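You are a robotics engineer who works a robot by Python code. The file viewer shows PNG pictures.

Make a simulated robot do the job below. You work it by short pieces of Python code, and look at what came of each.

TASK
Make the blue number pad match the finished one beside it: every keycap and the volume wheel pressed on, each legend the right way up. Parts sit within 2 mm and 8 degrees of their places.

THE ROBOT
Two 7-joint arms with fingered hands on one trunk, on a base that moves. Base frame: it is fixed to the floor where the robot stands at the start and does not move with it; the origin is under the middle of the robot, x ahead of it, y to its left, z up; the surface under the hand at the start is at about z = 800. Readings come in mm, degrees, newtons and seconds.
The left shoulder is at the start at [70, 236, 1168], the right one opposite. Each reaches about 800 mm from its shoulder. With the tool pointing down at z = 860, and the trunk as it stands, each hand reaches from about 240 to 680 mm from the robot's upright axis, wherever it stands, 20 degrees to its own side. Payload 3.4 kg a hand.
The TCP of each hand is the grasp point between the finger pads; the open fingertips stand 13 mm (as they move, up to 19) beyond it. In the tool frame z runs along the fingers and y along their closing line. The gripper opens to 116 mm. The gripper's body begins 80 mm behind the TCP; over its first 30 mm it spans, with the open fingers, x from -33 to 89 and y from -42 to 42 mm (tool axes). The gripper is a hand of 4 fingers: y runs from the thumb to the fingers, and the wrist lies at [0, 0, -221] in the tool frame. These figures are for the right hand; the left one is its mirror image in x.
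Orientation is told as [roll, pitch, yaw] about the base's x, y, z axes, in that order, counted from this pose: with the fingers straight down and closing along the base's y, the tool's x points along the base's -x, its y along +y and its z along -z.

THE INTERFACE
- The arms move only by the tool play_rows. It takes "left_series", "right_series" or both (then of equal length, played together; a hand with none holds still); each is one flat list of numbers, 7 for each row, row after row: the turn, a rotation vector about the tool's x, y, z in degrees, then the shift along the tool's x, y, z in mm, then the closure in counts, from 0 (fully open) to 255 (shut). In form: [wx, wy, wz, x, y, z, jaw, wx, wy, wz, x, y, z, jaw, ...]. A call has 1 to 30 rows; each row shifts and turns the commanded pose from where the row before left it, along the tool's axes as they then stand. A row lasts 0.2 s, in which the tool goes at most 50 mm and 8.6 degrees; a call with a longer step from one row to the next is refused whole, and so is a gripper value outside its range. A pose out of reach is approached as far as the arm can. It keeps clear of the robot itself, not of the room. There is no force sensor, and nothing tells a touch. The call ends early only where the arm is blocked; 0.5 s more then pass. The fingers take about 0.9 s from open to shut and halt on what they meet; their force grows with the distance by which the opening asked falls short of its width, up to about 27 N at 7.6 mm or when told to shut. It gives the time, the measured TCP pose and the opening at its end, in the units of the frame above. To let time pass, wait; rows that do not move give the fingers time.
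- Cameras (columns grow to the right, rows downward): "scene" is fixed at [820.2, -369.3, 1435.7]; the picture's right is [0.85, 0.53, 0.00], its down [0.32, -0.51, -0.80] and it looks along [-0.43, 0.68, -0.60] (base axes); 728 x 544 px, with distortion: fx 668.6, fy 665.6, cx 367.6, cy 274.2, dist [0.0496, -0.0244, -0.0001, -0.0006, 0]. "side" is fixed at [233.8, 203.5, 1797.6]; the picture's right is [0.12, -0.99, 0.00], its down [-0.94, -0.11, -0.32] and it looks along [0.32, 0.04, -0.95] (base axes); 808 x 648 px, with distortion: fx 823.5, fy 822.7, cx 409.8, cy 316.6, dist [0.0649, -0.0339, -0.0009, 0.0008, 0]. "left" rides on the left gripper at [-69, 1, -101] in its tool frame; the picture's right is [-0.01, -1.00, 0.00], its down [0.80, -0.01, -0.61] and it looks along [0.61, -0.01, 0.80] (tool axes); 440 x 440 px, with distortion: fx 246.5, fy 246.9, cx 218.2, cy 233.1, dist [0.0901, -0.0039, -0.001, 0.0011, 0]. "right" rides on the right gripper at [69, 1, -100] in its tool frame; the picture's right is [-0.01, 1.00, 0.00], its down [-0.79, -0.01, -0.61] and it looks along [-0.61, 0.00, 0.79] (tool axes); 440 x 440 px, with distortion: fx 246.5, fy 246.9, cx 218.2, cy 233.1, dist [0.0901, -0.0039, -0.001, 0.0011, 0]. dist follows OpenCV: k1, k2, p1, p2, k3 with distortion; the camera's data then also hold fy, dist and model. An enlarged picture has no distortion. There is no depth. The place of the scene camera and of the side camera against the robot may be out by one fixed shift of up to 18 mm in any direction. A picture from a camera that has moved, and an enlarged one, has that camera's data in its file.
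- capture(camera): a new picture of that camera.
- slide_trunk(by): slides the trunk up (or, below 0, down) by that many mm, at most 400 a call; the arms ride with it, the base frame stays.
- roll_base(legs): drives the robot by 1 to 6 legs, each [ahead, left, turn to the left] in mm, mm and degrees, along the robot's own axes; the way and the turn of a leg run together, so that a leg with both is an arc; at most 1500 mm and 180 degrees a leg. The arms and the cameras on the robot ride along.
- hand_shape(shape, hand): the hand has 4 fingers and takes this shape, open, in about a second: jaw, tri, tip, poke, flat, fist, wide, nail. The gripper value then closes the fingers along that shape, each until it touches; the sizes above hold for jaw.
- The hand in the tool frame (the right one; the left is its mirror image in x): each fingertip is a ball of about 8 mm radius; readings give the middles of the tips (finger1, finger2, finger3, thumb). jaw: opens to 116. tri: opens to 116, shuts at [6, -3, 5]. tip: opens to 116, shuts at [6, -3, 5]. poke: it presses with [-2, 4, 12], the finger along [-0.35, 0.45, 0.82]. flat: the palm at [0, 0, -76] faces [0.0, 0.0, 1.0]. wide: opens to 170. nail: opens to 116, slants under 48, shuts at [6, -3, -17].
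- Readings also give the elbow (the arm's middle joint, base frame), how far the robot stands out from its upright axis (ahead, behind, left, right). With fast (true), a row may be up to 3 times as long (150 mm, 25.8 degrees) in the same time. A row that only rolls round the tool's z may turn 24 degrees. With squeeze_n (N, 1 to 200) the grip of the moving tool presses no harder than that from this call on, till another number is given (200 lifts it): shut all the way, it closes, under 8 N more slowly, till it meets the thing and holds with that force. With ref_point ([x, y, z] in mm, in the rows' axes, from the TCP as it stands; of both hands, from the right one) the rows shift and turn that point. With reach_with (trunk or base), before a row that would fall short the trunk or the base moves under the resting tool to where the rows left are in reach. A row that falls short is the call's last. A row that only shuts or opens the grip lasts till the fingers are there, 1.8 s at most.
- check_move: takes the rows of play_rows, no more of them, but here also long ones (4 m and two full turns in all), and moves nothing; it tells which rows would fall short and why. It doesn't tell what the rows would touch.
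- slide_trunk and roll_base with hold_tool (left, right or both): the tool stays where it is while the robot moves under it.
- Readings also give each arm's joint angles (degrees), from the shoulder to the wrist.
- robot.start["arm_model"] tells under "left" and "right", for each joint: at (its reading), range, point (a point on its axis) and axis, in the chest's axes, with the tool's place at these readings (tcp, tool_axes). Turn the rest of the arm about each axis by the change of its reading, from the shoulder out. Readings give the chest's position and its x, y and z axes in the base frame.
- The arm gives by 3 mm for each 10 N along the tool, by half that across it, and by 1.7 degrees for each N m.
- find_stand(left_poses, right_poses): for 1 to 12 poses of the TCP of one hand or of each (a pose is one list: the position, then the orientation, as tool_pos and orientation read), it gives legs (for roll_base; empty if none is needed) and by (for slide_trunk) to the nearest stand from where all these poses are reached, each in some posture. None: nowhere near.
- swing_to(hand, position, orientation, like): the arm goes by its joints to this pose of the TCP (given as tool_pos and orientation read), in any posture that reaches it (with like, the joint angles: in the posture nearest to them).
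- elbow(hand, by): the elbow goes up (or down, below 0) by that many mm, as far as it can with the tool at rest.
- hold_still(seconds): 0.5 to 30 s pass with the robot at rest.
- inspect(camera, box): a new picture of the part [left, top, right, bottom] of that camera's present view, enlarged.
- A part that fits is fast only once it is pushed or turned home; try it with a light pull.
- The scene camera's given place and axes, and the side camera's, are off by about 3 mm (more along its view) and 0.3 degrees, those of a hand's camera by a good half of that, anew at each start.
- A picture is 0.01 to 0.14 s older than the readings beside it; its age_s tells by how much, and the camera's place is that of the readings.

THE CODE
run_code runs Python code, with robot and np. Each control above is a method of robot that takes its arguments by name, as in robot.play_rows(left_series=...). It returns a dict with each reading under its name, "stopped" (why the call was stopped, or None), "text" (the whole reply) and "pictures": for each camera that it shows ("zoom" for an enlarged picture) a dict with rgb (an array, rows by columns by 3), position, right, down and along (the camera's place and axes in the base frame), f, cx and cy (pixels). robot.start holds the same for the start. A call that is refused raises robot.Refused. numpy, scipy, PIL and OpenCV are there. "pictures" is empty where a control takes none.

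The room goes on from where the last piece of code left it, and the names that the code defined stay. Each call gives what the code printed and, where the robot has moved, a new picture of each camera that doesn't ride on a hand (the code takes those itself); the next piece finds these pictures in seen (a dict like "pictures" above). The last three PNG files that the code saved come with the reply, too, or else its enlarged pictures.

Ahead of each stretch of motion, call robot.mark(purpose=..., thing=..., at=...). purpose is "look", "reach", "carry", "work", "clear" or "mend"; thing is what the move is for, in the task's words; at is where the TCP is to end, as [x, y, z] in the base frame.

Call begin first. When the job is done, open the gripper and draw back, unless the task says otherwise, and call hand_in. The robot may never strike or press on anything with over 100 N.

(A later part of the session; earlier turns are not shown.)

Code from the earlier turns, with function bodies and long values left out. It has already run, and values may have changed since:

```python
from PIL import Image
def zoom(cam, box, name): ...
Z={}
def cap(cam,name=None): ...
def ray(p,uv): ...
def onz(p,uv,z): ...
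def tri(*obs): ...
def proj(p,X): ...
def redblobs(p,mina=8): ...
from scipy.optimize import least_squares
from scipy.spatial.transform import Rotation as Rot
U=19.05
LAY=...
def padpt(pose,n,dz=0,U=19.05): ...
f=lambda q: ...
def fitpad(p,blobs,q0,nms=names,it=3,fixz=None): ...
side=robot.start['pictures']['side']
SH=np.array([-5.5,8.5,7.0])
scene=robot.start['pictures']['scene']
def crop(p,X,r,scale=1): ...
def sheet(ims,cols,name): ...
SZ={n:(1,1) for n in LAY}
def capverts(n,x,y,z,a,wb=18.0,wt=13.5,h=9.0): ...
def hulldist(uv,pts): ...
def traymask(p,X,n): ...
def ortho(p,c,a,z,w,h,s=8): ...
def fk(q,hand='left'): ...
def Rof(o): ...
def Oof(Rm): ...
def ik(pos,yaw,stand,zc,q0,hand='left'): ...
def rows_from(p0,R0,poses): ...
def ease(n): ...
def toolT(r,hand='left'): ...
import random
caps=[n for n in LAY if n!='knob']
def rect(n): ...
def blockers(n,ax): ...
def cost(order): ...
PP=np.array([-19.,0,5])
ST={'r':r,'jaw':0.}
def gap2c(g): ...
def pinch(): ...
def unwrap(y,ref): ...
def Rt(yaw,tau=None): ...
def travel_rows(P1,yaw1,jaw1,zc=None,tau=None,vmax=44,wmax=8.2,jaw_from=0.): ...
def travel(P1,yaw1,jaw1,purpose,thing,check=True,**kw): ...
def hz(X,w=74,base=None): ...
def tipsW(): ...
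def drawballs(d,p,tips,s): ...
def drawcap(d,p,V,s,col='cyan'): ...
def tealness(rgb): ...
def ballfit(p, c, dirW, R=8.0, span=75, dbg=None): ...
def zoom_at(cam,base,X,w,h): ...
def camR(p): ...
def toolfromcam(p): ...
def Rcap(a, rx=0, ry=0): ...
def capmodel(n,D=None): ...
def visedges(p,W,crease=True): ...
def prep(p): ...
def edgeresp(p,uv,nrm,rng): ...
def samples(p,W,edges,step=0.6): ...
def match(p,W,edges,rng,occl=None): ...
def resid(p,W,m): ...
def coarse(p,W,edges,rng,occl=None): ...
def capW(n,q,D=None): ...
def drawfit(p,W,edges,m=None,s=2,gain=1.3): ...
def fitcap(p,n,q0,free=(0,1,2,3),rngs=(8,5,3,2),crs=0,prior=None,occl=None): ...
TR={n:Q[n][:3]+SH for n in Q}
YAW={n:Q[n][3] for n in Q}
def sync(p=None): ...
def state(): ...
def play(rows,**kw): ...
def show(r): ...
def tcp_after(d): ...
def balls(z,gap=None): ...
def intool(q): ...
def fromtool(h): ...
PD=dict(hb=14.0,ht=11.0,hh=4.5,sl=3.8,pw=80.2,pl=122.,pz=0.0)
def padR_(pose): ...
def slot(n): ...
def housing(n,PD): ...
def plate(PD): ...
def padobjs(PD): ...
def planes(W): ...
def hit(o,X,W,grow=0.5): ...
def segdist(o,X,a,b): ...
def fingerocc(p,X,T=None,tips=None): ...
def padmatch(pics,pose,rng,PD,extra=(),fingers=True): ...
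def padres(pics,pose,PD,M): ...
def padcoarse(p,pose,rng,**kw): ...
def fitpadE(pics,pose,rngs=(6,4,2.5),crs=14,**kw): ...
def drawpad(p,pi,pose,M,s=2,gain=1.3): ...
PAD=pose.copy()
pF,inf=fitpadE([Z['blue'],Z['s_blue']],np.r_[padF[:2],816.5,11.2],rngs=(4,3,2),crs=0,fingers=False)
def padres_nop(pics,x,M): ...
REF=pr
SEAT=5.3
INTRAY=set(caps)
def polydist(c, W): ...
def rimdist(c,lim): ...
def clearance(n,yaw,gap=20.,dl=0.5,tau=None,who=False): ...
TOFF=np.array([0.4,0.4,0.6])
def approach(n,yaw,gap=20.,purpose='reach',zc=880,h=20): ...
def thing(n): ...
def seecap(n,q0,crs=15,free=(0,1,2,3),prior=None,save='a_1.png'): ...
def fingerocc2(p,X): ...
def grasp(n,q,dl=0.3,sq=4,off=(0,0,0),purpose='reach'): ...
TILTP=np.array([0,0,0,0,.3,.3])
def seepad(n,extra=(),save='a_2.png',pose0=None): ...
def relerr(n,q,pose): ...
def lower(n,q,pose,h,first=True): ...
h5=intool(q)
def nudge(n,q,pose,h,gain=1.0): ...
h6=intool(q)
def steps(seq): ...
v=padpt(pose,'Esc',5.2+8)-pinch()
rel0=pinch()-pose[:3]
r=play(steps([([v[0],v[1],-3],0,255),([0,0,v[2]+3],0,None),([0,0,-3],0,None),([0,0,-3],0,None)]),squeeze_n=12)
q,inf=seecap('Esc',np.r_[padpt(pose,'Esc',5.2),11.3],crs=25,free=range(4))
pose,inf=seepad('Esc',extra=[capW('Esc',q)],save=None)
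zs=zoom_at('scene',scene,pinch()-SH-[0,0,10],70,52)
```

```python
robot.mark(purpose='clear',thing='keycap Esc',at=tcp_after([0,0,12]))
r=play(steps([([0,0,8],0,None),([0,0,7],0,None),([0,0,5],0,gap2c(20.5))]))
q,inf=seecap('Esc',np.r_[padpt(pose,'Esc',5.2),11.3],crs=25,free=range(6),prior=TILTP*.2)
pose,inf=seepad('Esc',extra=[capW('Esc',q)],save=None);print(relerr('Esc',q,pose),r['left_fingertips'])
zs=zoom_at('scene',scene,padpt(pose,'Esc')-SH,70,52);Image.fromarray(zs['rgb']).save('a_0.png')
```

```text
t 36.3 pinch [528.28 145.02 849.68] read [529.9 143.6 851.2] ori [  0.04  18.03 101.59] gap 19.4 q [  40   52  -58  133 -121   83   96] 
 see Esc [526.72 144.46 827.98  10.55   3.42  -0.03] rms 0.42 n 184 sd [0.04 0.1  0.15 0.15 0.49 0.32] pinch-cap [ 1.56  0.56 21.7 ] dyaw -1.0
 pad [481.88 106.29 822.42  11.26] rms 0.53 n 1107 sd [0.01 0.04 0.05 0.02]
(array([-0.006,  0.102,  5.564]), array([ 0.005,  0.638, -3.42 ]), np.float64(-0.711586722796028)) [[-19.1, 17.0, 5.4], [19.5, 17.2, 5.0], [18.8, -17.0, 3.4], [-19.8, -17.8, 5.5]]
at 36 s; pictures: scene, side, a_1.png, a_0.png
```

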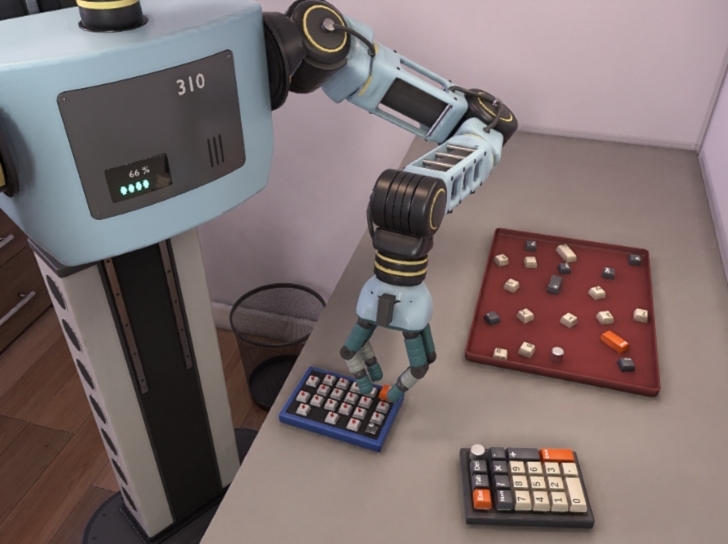

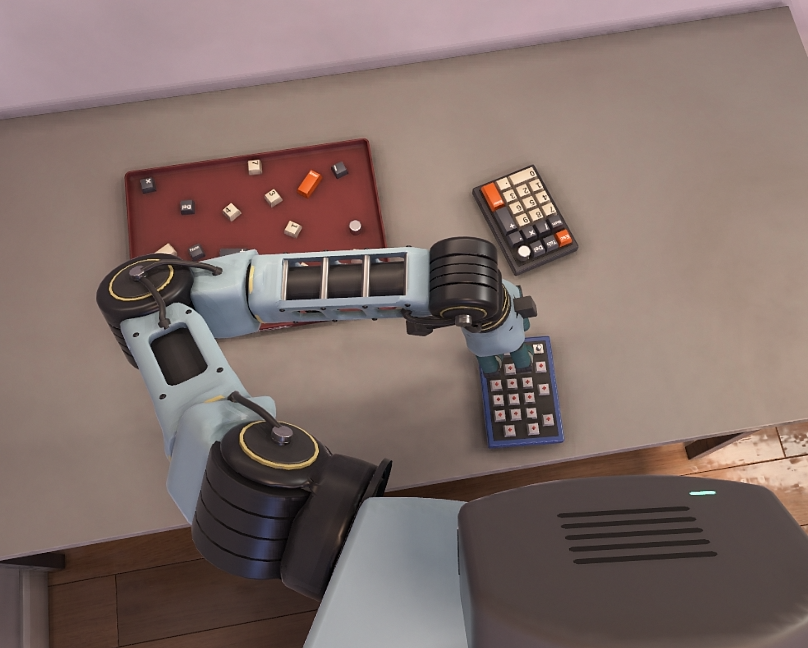

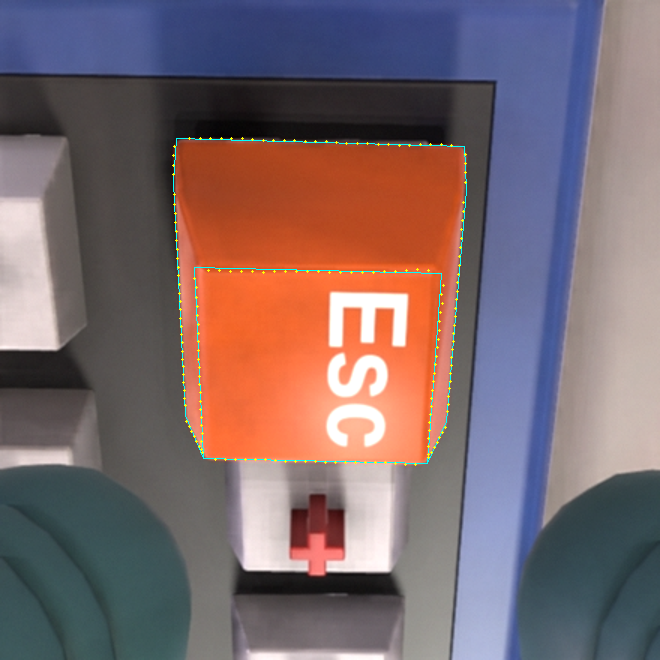

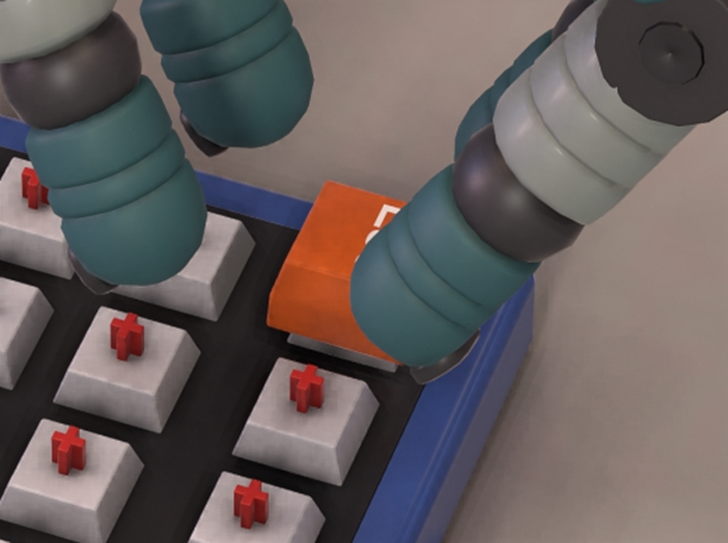

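```python
qb=q.copy();v=q[:3]+[0,0,3.6]-pinch()
robot.mark(purpose='work',thing='light pull on keycap Esc',at=tcp_after(v))
r=play(steps([([v[0],v[1],v[2]*.55],0,gap2c(16.5)),([0,0,v[2]*.45],0,None),([0,0,0],0,None),([0,0,0],0,255),([0,0,0],0,255)]),squeeze_n=1.5)
q,inf=seecap('Esc',np.r_[padpt(pose,'Esc',5.3),11.3],crs=25,free=range(6),prior=TILTP*.5,save='a_0.png')
pose,inf=seepad('Esc',extra=[capW('Esc',q)],save=None);print(relerr('Esc',q,pose),r['left_fingertips'])
r=play(steps([([0,0,2],0,None),([0,0,2.5],0,None)]))
q,inf=seecap('Esc',np.r_[padpt(pose,'Esc',7),11.3],crs=35,free=range(6),prior=TILTP*.5)
pose,inf=seepad('Esc',extra=[capW('Esc',q)],save=None);print(relerr('Esc',q,pose),r['left_fingertips'])
```

```text
t 38.5 pinch [525.97 143.91 832.5 ] read [525.8 142.9 833.4] ori [  0.07  18.04 101.7 ] gap 6.1 q [  38   52  -60  132 -124   81   96] 
 see Esc [527.21 144.55 828.19  11.42   3.61   0.36] rms 0.39 n 109 sd [0.04 0.11 0.15 0.33 0.39 0.48] pinch-cap [-1.24 -0.63  4.3 ] dyaw -0.3
 pad [482.11 106.56 822.99  11.34] rms 0.55 n 830 sd [0.01 0.05 0.05 0.02]
(array([ 0.256, -0.196,  5.201]), array([ 0.199,  0.371, -3.781]), np.float64(0.08585855941888099)) [[-19.3, 11.9, 5.6], [18.1, 6.0, 4.8], [18.9, -8.3, 3.8], [-19.0, -14.4, 4.5]]
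t 39.3 pinch [527.4  142.56 836.16] read [526.4 143.1 837.2] ori [ -0.01  18.02 101.62] gap 5.5 q [  38   52  -60  132 -123   81   96] 
 see Esc [527.77 144.42 829.11  10.9    0.6    1.18] rms 0.55 n 88 sd [0.06 0.17 0.22 0.31 0.68 0.54] pinch-cap [-0.37 -1.86  7.05] dyaw -0.7
 pad [483.38 105.13 822.82  11.32] rms 0.63 n 801 sd [0.02 0.06 0.07 0.03]
(array([-0.192,  1.244,  6.289]), array([-0.376,  1.339, -2.709]), np.float64(-0.41835514499445026)) [[-19.8, 9.8, 3.4], [18.1, 6.0, 4.8], [18.9, -8.3, 3.8], [-19.3, -11.7, 3.8]]
at 44 s; pictures: scene, side, a_0.png, a_1.png
```

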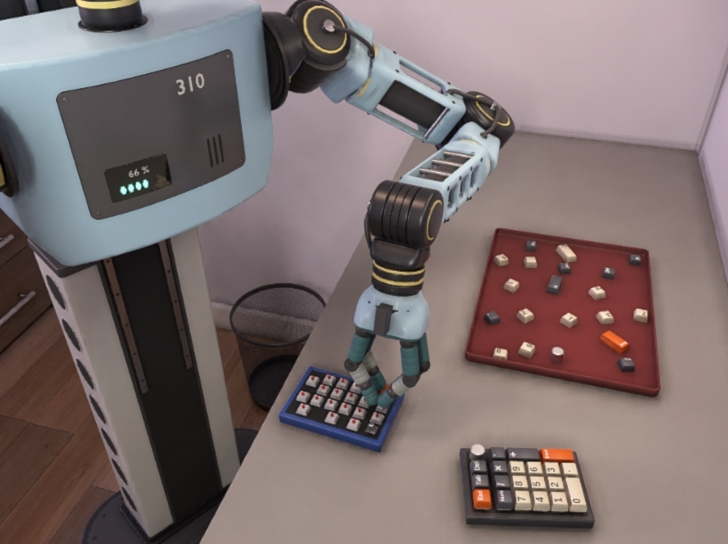

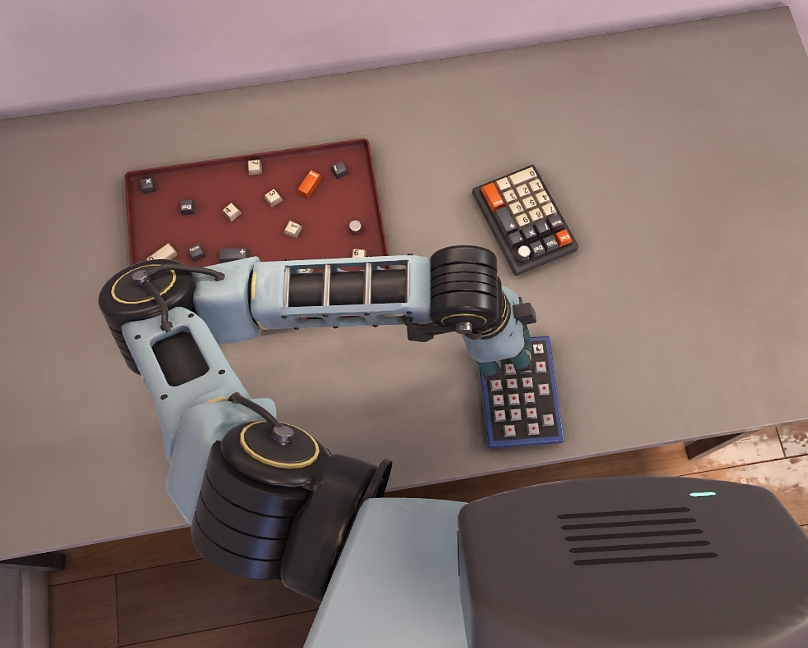

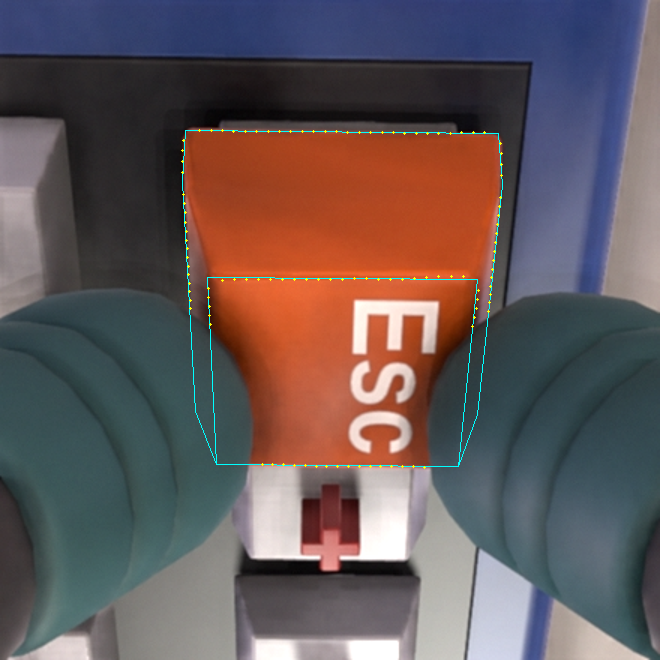

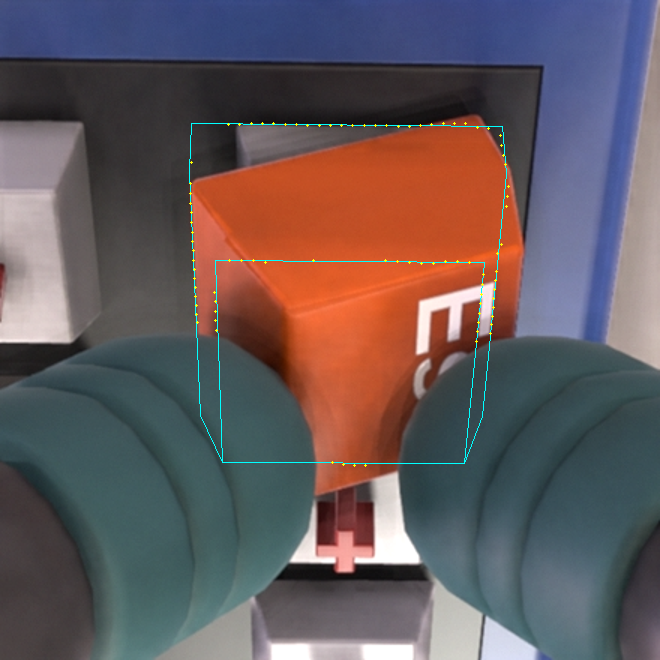

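```python
sync()
zs=zoom_at('scene',scene,padpt(pose,'Esc',4)-SH,60,45);Image.fromarray(zs['rgb']).save('a_0.png')
q,inf=seecap('Esc',np.r_[padpt(pose,'Esc',6.5)+[3.5,.7,0],11.3,0,22],crs=30,free=range(6))
pose,inf=seepad('Esc',extra=[capW('Esc',q)],save=None);print(relerr('Esc',q,pose))
```

```text
see Esc [529.75 143.61 828.53  11.1    1.73  14.11] rms 0.43 n 97 sd [0.06 0.16 0.23 0.3  0.42 0.39] pinch-cap [-2.45 -1.04  7.63] dyaw -0.5
 pad [483.39 105.21 822.98  11.31] rms 0.59 n 833 sd [0.01 0.05 0.06 0.03]
(array([ 1.554, -0.015,  5.543]), array([-0.638,  0.264, -3.181]), np.float64(-0.20922502315232805))
at 51 s; pictures: a_0.png, a_1.png
```

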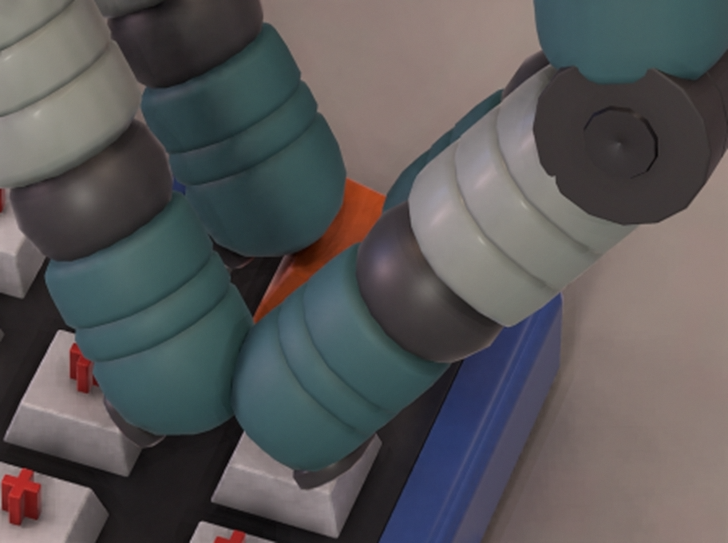

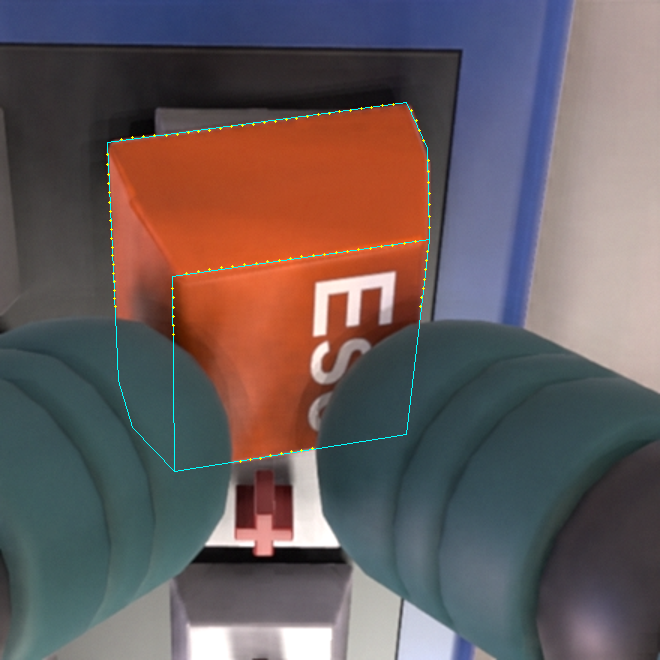

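```python
robot.mark(purpose='mend',thing='keycap Esc',at=tcp_after([0,0,6]))
r=play(steps([([0,0,0],0,gap2c(19)),([0,0,3],0,None),([0,0,3],0,None)]))
q,inf=seecap('Esc',np.r_[padpt(pose,'Esc',5.3),11.3],crs=30,free=range(6),prior=TILTP*.1)
pose,inf=seepad('Esc',extra=[capW('Esc',q)],save=None);print(relerr('Esc',q,pose))
zs=zoom_at('scene',scene,padpt(pose,'Esc',4)-SH,60,45);Image.fromarray(zs['rgb']).save('a_0.png')
```

```text
t 53.5 pinch [526.68 143.32 842.03] read [527.2 144.4 843.6] ori [ -0.12  17.99 101.53] gap 20.4 q [  39   52  -59  133 -122   82   96] 
 see Esc [527.1  143.54 827.9   11.28   3.34   0.18] rms 0.42 n 184 sd [0.04 0.09 0.13 0.15 0.42 0.32] pinch-cap [-0.42 -0.23 14.13] dyaw -0.2
 pad [482.19 105.58 822.5   11.21] rms 0.55 n 1113 sd [0.01 0.04 0.05 0.03]
(array([-0.004, -0.068,  5.398]), array([-0.033,  0.456, -3.587]), np.float64(0.07126793596830794))
at 54 s; pictures: scene, side, a_1.png, a_0.png
```

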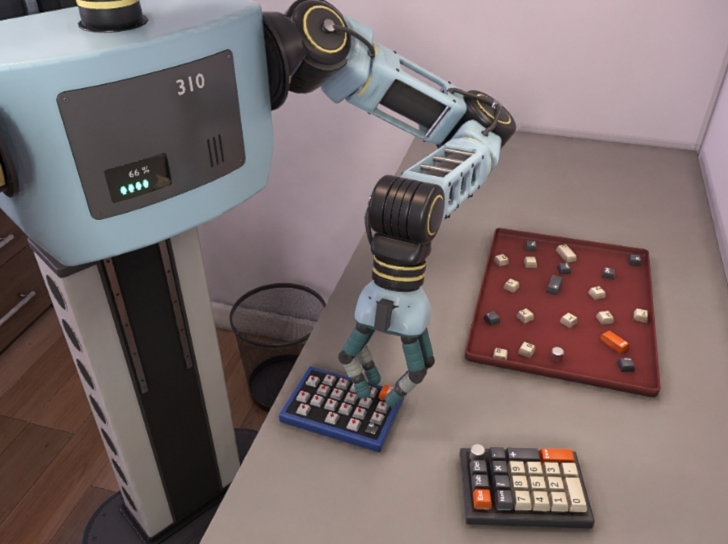

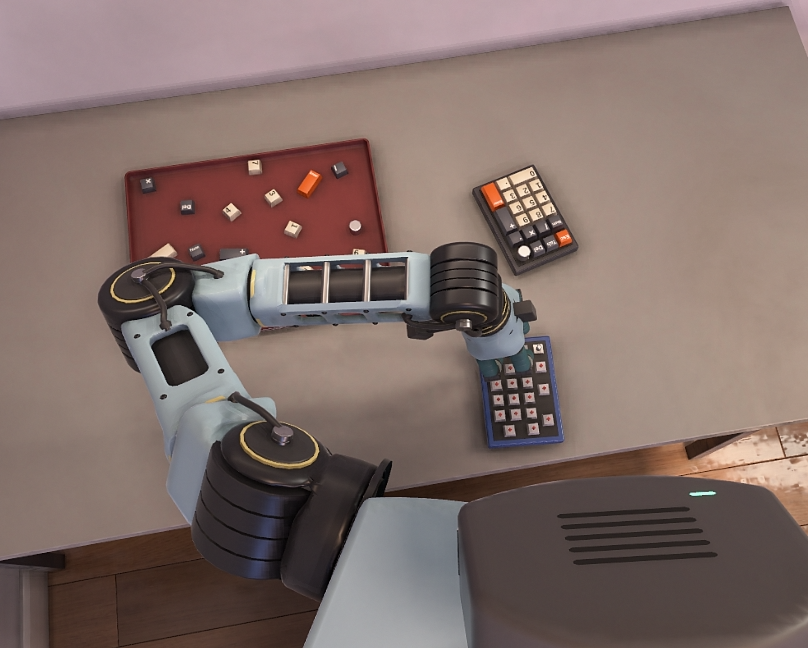

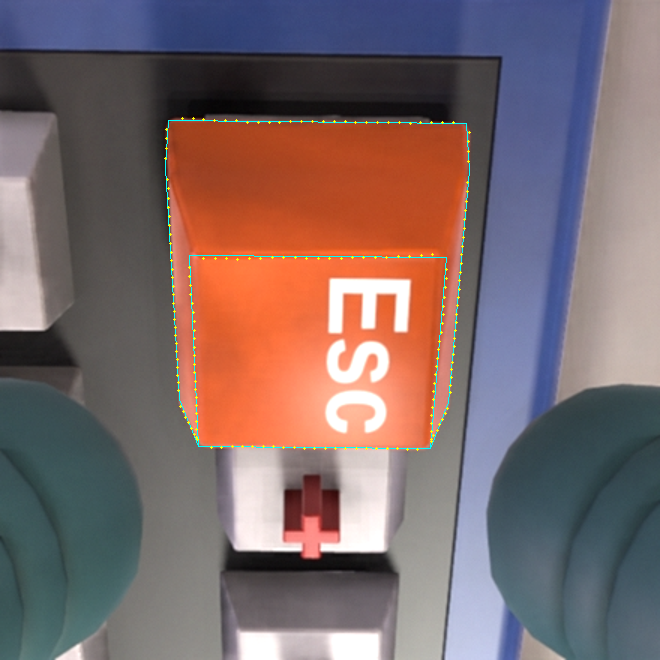

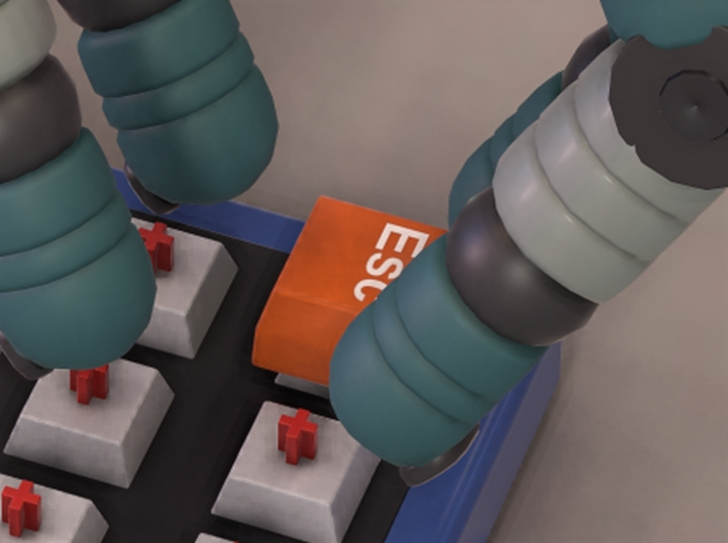

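```python
def padzooms(pose,cams=('scene','side')):
    out=[]
    for cam in cams:
        for uv in ((1.5,1),(1.5,4.3)):
            out.append(zoom_at(cam,scene if cam=='scene' else side,padpt(pose,uv),*((110,82) if cam=='scene' else (120,96))))
    return out
RZ=padzooms(REF,('scene',))+[Z['ref']]
PLACED=caps+['knob'];keep=SEAT
pr=REF.copy();pr[2]+=6-SEAT
for rng in (4,3,2):
    M=padmatch(RZ,pr,rng,PD,fingers=False)
    def g(x): return padres(RZ,x[:4],dict(PD,pz=x[4]),M)
    s=least_squares(g,np.r_[pr,PD['pz']],loss='soft_l1',f_scale=.4);pr=s.x[:4];print(s.x,'seat',SEAT-(s.x[4]-PD['pz']),s.fun.std(),sum(len(m[2]['w']) for m in M if m[1]==20))
im1=drawpad(RZ[1],1,pr,M,2).crop((0,0,1456,1086));im1.save('a_1.png')
PLACED=[]
qs,inf=fitcap(zs,'Esc',np.r_[padpt(pF,'Esc',5.3),11.26],free=(2,),rngs=(5,3,2))
zs2=zoom_at('scene',scene,padpt(pF,(1,4.3)),90,68)
ps,inf=fitpadE([zs2],pF,rngs=(4,3,2),crs=0,fingers=False);print(ps,pF,inf['rms'],qs[2]-pF[2])
```

```text
[ 725.393  108.936  816.295 -149.672   -0.303] seat 5.299507273724137 0.8300768651868083 766
[ 725.383  108.938  816.309 -149.669   -0.316] seat 5.313146492823588 0.7052739210705673 766
[ 725.381  108.942  816.318 -149.678   -0.336] seat 5.332750202288202 0.6073366801401743 766
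[486.815  98.906 813.956  11.151] [487.622  97.089 816.107  11.262] 0.31129803652462923 5.30789442745413
at 54 s; pictures: a_1.png
```

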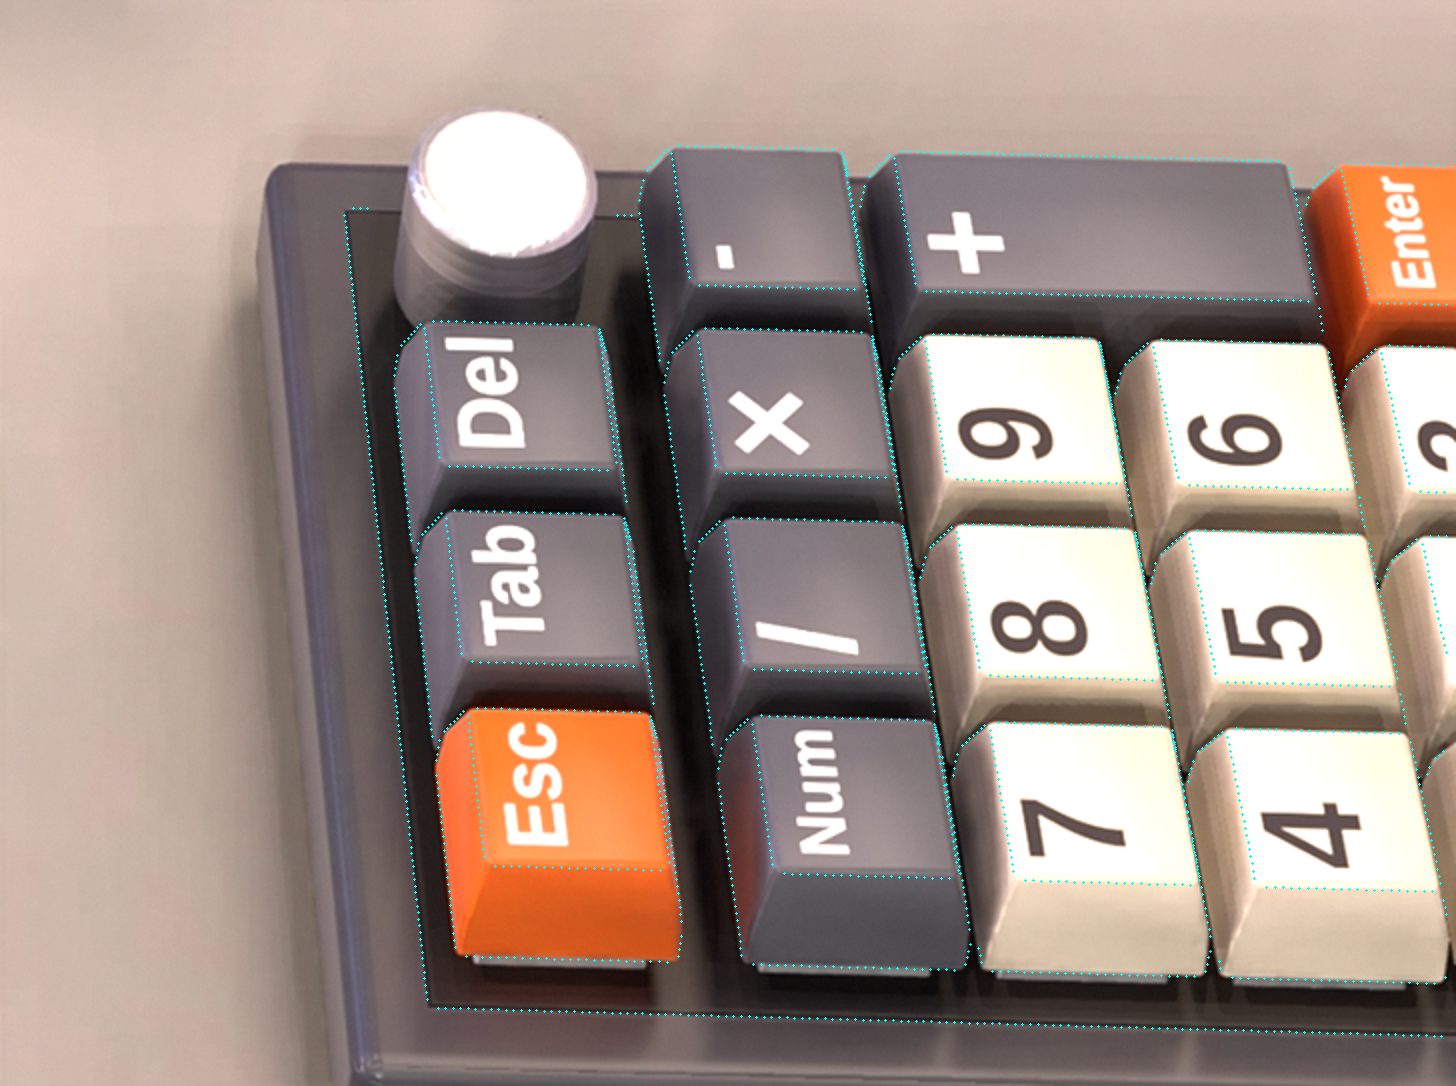

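```python
PLACED=['Esc'];INTRAY.discard('Esc');PAD=np.array([482.3,106.2,822.9,11.26])
rest=[n for n in caps if n!='Esc']
def gapfor(n,k):
    su,sv=SZ[n];return 20.+((su if k%2==0 else sv)-1)*U
OPT={};full=set(INTRAY)
for n in rest:
    for k in (-1,0,1):
        pl=11.26+90*k;off=-5-0.2*(TR[n][1]-145)
        ys=[y for y in (YAW[n]+90*k+360*m for m in (-1,0,1)) if abs(y+off)<158]
        if not ys: continue
        INTRAY=set();c=clearance(n,ys[0],gapfor(n,k),dl=1.0)
        if min(c[0][0],c[1][0])<(-2 if n in('x','9') else 0.3): continue
        need=set()
        for m in full-{n}:
            INTRAY={m};c2=clearance(n,ys[0],gapfor(n,k),dl=1.0)
            if any(x[1]==m and x[0]<1.0 for x in c2): need.add(m)
        OPT.setdefault(n,[]).append((k,ys[0],pl,need,c))
INTRAY=full
for n in rest: print(n,[(k,round(y),need,c[0][0],c[1][0]) for k,y,pl,need,c in OPT.get(n,[])])
```

```text
Tab [(0, 22, set(), 1.1, 10.0), (1, 112, set(), 16.8, 36.8)]
Del [(-1, 103, set(), 28.3, 34.0), (0, 193, set(), 42.6, 14.8)]
Num [(-1, -57, set(), 66.1, 31.9), (0, 33, set(), 49.6, 62.4), (1, 123, set(), 62.6, 87.6)]
/ [(-1, -55, set(), 6.3, 22.8), (0, 35, set(), 14.9, 7.7), (1, 125, set(), 7.8, 2.2)]
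x []
- [(-1, 57, set(), 2.3, 3.3)]
7 [(-1, 194, set(), 4.4, 15.0), (1, 14, set(), 3.6, 41.1)]
8 [(0, 107, set(), 4.5, 15.6)]
9 []
+ [(-1, 188, set(), 87.3, 90.6), (0, -82, set(), 74.3, 81.0), (1, 8, set(), 88.0, 57.9)]
4 [(-1, -38, set(), 47.1, 69.9), (0, 52, set(), 51.6, 82.6), (1, 142, set(), 49.9, 31.1)]
5 [(-1, 83, set(), 14.1, 5.3), (0, 173, set(), 22.7, 58.0)]
6 [(-1, -90, set(), 4.8, 18.4), (0, 0, set(), 6.0, 20.9), (1, 90, set(), 2.5, 1.8)]
1 [(-1, 162, set(), 48.7, 39.2), (1, -18, set(), 45.9, 72.1)]
2 [(-1, 62, set(), 47.6, 23.6), (0, 152, set(), 44.4, 36.1)]
3 [(-1, 224, set(), 45.7, 14.6), (0, -46, set(), 34.0, 53.3), (1, 44, set(), 42.2, 63.4)]
Enter [(0, -23, set(), 25.6, 52.1), (1, 67, set(), 15.7, 31.8)]
0 [(-1, -43, set(), 16.8, 1.4), (0, 47, set(), 0.9, 22.7), (1, 137, set(), 13.8, 46.9)]
. [(-1, -59, set(), 34.4, 29.3), (0, 31, set(), 46.7, 16.2), (1, 121, set(), 33.1, 45.3)]
at 54 s; pictures: none, as the robot has not moved
```

```python
OPT['x']=[(1,YAW['x']+90,101.26,set(),0),(-1,YAW['x']+270,-78.74,set(),0)];OPT['9']=[(1,YAW['9']+90,101.26,set(),0)]
def blockers2(n,ax):
    u,v=LAY[n];su,sv=SZ[n];out=set()
    for s in (-1,1):
        pu,pv=(u+s*(.4+su/2),v) if ax=='u' else (u,v+s*(.4+sv/2))
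        for m in LAY:
            a,b,c,d=rect(m)
            if m!=n and a-.05<=pu<=b+.05 and c-.05<=pv<=d+.05: out.add(m)
    return out
BL={(n,a):blockers2(n,a) for n in caps for a in 'uv'}
PP2={n:padpt(PAD,n)[:2] for n in caps}
def plan(order,y0=101.5,p0=None,placed0=None):
    placed=set(PLACED if placed0 is None else placed0);best={y0:(0,[])};prev=pinch()[:2] if p0 is None else p0
    for n in order:
        nb={}
        d1=np.hypot(*(TR[n][:2]-prev))/44;d2=np.hypot(*(TR[n][:2]-PP2[n]))/44
        for k,y,pl,need,_ in OPT[n]:
            b=len(BL[n,'uv'[k%2]]&placed);pen=(25+3*b if b else 0)+(6 if gapfor(n,k)>21 else 0)+(4 if k==-1 else 0)
            c,path=min(((c+max(d1,abs(y-yy)/8.2)+max(d2,abs(pl-y)/8.2)+pen,path) for yy,(c,path) in best.items()),key=lambda t:t[0])
            nb[pl]=(c,path+[(n,k,round(y),b)])
        best=nb;placed.add(n);prev=PP2[n]
    return min(best.values(),key=lambda t:t[0])
res=[];p0=pinch()[:2]
for t in range(6):
    o=rest[:];random.shuffle(o);c=plan(o,p0=p0)[0];N=4000
    for it in range(N):
        o2=o[:];x=o2.pop(random.randrange(len(o)));o2.insert(random.randrange(len(o)),x);c2=plan(o2,p0=p0)[0]
        if c2<=c or random.random()<np.exp((c-c2)/(7*(1-it/N)+.05)): o,c=o2,c2
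    res.append(plan(o,p0=p0))
res.sort(key=lambda t:t[0])
for c,pth in res: print(round(c),' '.join(f'{n}[{k},{y}]{"!"*b}' for n,k,y,b in pth))
```

```text
536 8[0,107] -[-1,57] +[0,-82] x[1,20] 2[0,152] 1[1,-18] 5[0,173] 0[0,47] 7[1,14] 6[1,90] Del[0,193] Enter[0,-23] 4[0,52]! 9[1,55]!! Tab[1,112] .[1,121] Num[0,33] /[0,35]!! 3[0,-46]!!
536 8[0,107] -[-1,57] +[0,-82] 7[1,14] 2[0,152] 1[1,-18] 5[0,173] 4[0,52]! Enter[0,-23] x[1,20] 6[1,90] Num[0,33] 0[0,47] 9[1,55]!! .[1,121] Del[0,193] 3[1,44]!! Tab[1,112] /[1,125]!!
536 2[0,152] 1[1,-18] 8[0,107] -[-1,57] +[0,-82] 7[1,14] 5[0,173] 4[0,52]! 0[0,47] Num[0,33] x[1,20] Del[0,193] Enter[0,-23] Tab[1,112] 6[1,90] .[1,121] 9[1,55]!! /[0,35]!! 3[0,-46]!!
536 8[0,107] x[1,20] 2[0,152] 7[1,14] Del[0,193] Enter[0,-23] Num[0,33] 1[1,-18] 5[0,173] 4[0,52]! 0[0,47] -[-1,57] +[0,-82] Tab[1,112] /[1,125]!! 6[1,90] .[1,121] 9[1,55]!! 3[1,44]!!
538 2[0,152] 1[1,-18] 8[0,107] x[1,20] 5[0,173] -[-1,57] +[0,-82] 6[1,90] Del[0,193] Enter[0,-23] 7[1,14] 0[0,47] 4[0,52]! Num[0,33] 9[1,55]!! .[1,121] Tab[1,112] /[1,125]!! 3[1,44]!!
569 2[0,152] Del[-1,103] Enter[0,-23] 3[1,44] Tab[1,112] 8[0,107] 1[1,-18] 7[1,14] Num[0,33] 0[0,47] 9[1,55] /[0,35]! x[1,20]!! 4[0,52] 6[0,0] .[1,121]! 5[0,173]!! -[-1,57] +[0,-82]!!
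at 54 s; pictures: none, as the robot has not moved
```

```python
PLAN={n:(k,y,b) for n,k,y,b in res[4][1]};ORDER=[n for n,k,y,b in res[4][1]];print(ORDER)
def pickyaw(n):
    k,y,b=PLAN[n];return unwrap(YAW[n]+90*k,y)
def pick(n,dl=1.0,gap=None,off=(0,0,0),purpose='reach',zc=875):
    k=PLAN[n][0];q,inf=approach(n,pickyaw(n),gap=gap or gapfor(n,k),purpose=purpose,zc=zc)
    dq=q[:4]-np.r_[TR[n]+TOFF,YAW[n]]
    assert inf['rms']<.8 and inf['n']>110 and np.abs(dq[:3]).max()<3.5 and abs(dq[3])<4,('odd fit',dq)
    return take(n,q,dl,off,purpose)
def take(n,q,dl=1.0,off=(0,0,0),purpose='reach'):
    r=grasp(n,q,dl=dl,sq=1,off=off,purpose=purpose)
    q1,inf=seecap(n,q,crs=22,free=range(6),prior=TILTP);ST['h']=intool(q1);t=r['left_fingertips'];print(' in hand',ST['h'][0].round(2),'tips',t[0],t[3],'far',t[1][1],t[2][1])
    return q1
def carry(n,h=18.,zc=868):
    k=PLAN[n][0];ht,hR=ST['h'];e=Rot.from_matrix(Rt(0)@hR).as_euler('ZYX',degrees=True)[0]
    yaw=unwrap(PAD[3]-e,PAD[3]+90*k) if n!='knob' else PLAN[n][3]
    P1=padpt(PAD,n,h)-Rt(yaw)@(ht-PP)
    travel(P1,yaw,255,'carry',thing(n),zc=zc);INTRAY.discard(n)
    return look(n)
def look(n,save=None):
    q,inf=seecap(n,fromtool(ST['h']),crs=18,free=range(6),prior=TILTP);h=intool(q);print(' in hand',h[0].round(2),'gap',ST['r']['left_finger_gap'])
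    assert inf['rms']<.9 and np.linalg.norm(h[0]-ST['h'][0])<2.5 and ST['r']['left_finger_gap']>4,'cap moved in hand'
    ST['h']=h
    pose,inf=seepad(n,extra=[capW(n,q)],save=save);d,db,ey=relerr(n,q,pose);print(' ERR top',d.round(2),'bottom',db.round(2),'yaw %.2f'%ey)
    assert inf['rms']<.9 and np.abs(pose-PAD).max()<4,'odd pad fit'
    return q,pose
pick('2')
```

```text
['2', '1', '8', 'x', '5', '-', '+', '6', 'Del', 'Enter', '7', '0', '4', 'Num', '9', '.', 'Tab', '/', '3']
t 56.4 pinch [611.34 400.32 832.88] read [611.2 400.3 833.4] ori [  0.35  18.1  151.56] gap 21.2 q [  25  102  -52  126 -104   45  111] 
 see 2 [611.88 396.67 812.79 153.2    0.     0.  ] rms 0.48 n 184 sd [0.08 0.05 0.13 0.14] pinch-cap [-0.54  3.65 20.08] dyaw 1.6
t 58.6 pinch [612.87 395.31 812.67] read [611.6 396.2 814.3] ori [  0.35  18.02 153.44] gap 9.5 q [  24   98  -53  125 -110   45  116] 
 see 2 [612.7  395.41 812.28 153.17   0.32  -0.17] rms 0.43 n 137 sd [0.08 0.05 0.12 0.32 0.45 0.38] pinch-cap [ 0.17 -0.1   0.39] dyaw -0.3
 in hand [-19.31  -0.02   5.31] tips [-18.6, 15.3, 4.1] [-19.3, -15.4, 4.3] far 7.1 -7.1
at 59 s; pictures: scene, side, a_1.png
```

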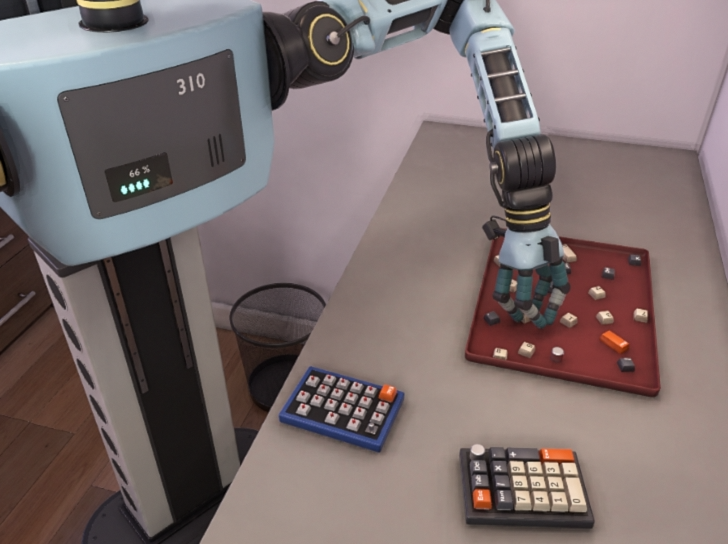

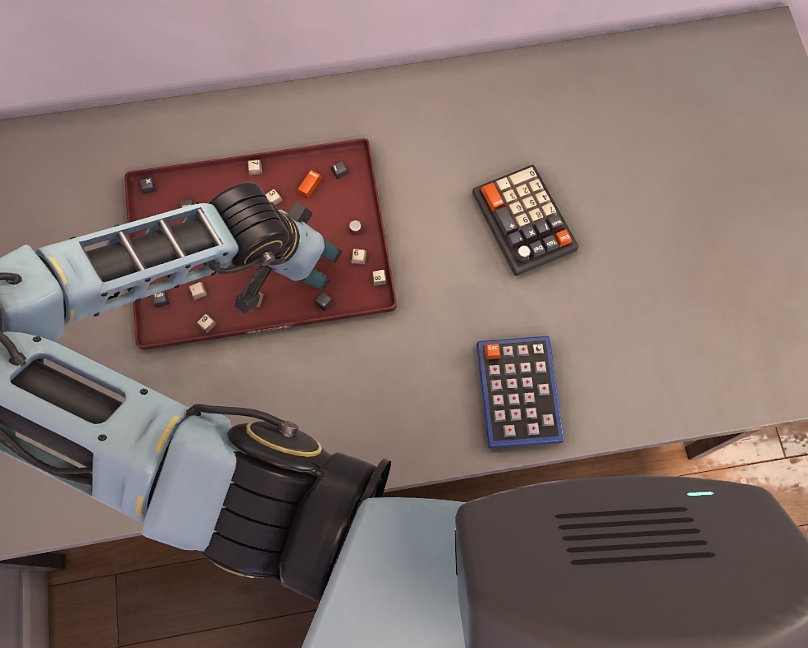

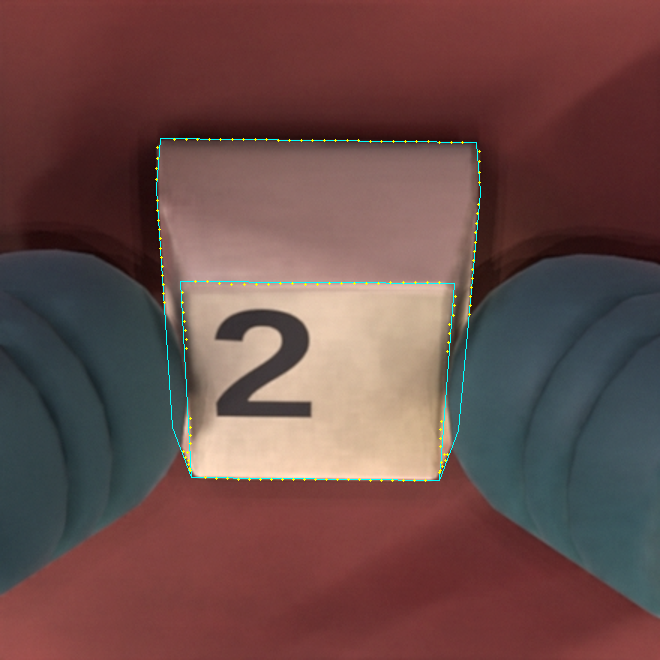

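```python
def travel(P1,yaw1,jaw1,purpose,thing,check=True,pre=(),post=0,**kw):
    T=ST['T'];rows=[];j0=ST['jaw']
    if len(pre):
        rows=steps([([0,0,z],0,j) for z,j in pre]);ST['T']=(T[0]+[0,0,sum(z for z,j in pre)],T[1]);ST['jaw']=rows[-1]
    try: rows=rows+travel_rows(P1,yaw1,jaw1,**kw)
    finally: ST['T']=T;ST['jaw']=j0
    if check:
        c=robot.check_move(left_series=rows[:210])
        if not c['text'].startswith('every row is in reach'): print(c['text']);raise RuntimeError('reach')
    robot.mark(purpose=purpose,thing=thing,at=[float(v) for v in np.array(P1)-Rt(yaw1)@PP])
    for i in range(0,len(rows),210):
        ST['yaw']=ST['yaw']+(yaw1-ST['yaw'])*(1 if i+210>=len(rows) else 210/len(rows));r=play(rows[i:i+210])
    return r
def carry(n,h=18.,zc=868):
    k=PLAN[n][0];ht,hR=ST['h'];e=Rot.from_matrix(Rt(0)@hR).as_euler('ZYX',degrees=True)[0]
    yaw=unwrap(PAD[3]-e,PAD[3]+90*k)
    P1=padpt(PAD,n,h)-Rt(yaw)@(ht-PP)
    travel(P1,yaw,255,'carry',thing(n),zc=zc,pre=[(3,None),(9,None)]);INTRAY.discard(n)
    return look(n)
q,pose=carry('2')
```

```text
t 64.2 pinch [454.01 110.62 839.89] read [452.5 108.7 840.4] ori [ 0.15 17.75 11.66] gap 6.2 q [  46   36  -68  124 -106   98   18] 
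 see 2 [454.47 110.34 839.37  11.05   1.7   -0.2 ] rms 0.36 n 86 sd [0.11 0.05 0.14 0.87 1.11 0.42] pinch-cap [-0.46  0.29  0.52] dyaw -0.6
 in hand [-19.53  -0.37   5.38] gap 6.2
 pad [483.44 107.28 822.65  11.33] rms 0.31 n 1396 sd [0.01 0.01 0.02 0.02]
 ERR top [ 0.77 -0.83 16.72] bottom [ 0.8  -0.56  7.72] yaw -0.29
at 64 s; pictures: scene, side, a_1.png
```

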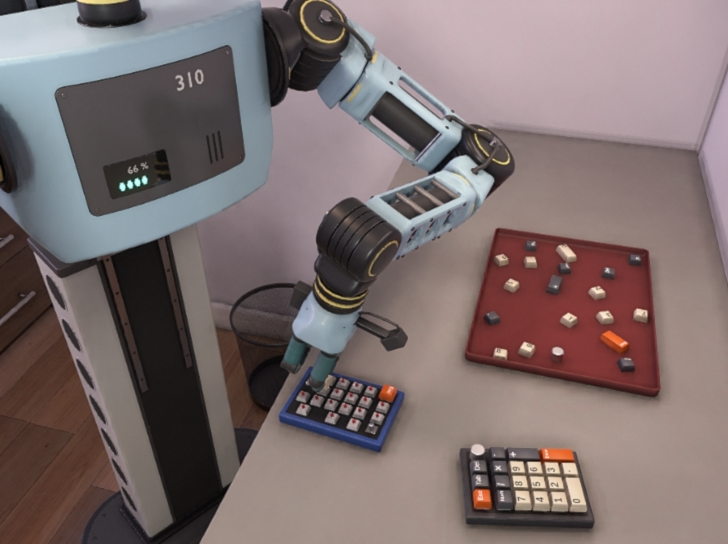

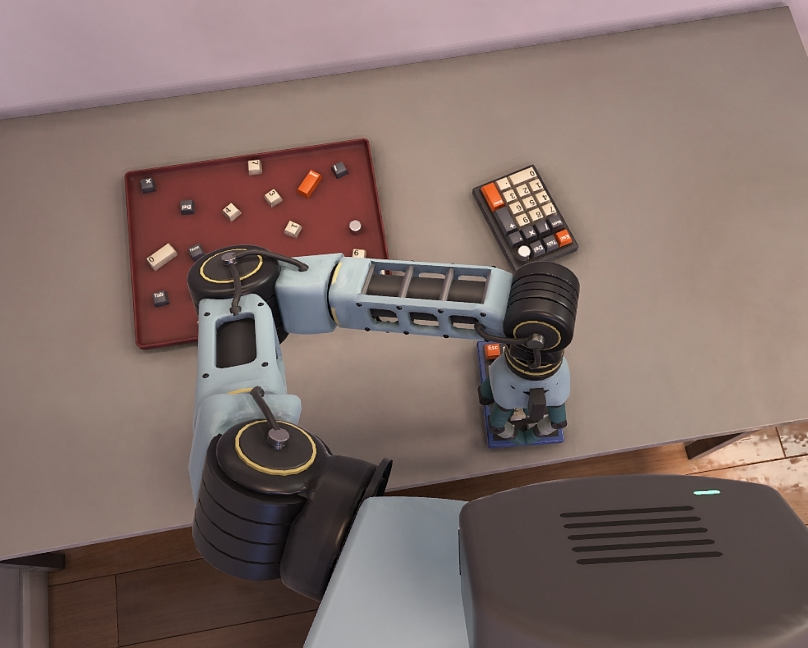

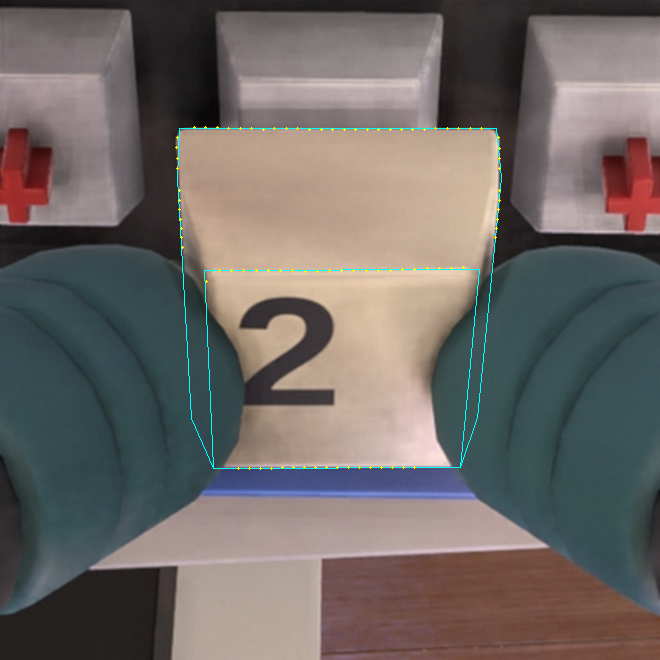

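```python
r=lower('2',q,pose,10.0);q,pose=look('2');print(r['left_fingertips'])
```

```text
t 65.0 pinch [451.32 110.05 833.32] read [451.  109.5 834.9] ori [ 0.29 17.7  11.61] gap 6.1 q [  45   36  -69  124 -107   98   17] 
 see 2 [451.69 109.77 832.62  11.57   0.56  -0.29] rms 0.50 n 86 sd [0.11 0.06 0.15 0.97 1.3  0.4 ] pinch-cap [-0.38  0.28  0.7 ] dyaw -0.0
 in hand [-19.51  -0.36   5.57] gap 6.1
 pad [481.88 106.72 822.12  11.27] rms 0.37 n 1296 sd [0.02 0.01 0.02 0.02]
 ERR top [-0.43 -0.64 10.51] bottom [-0.39 -0.55  1.51] yaw 0.30
[[-18.8, 12.6, 4.3], [19.0, 5.0, 5.3], [19.2, -6.1, 4.6], [-19.2, -12.0, 4.6]]
at 65 s; pictures: scene, side, a_1.png
```

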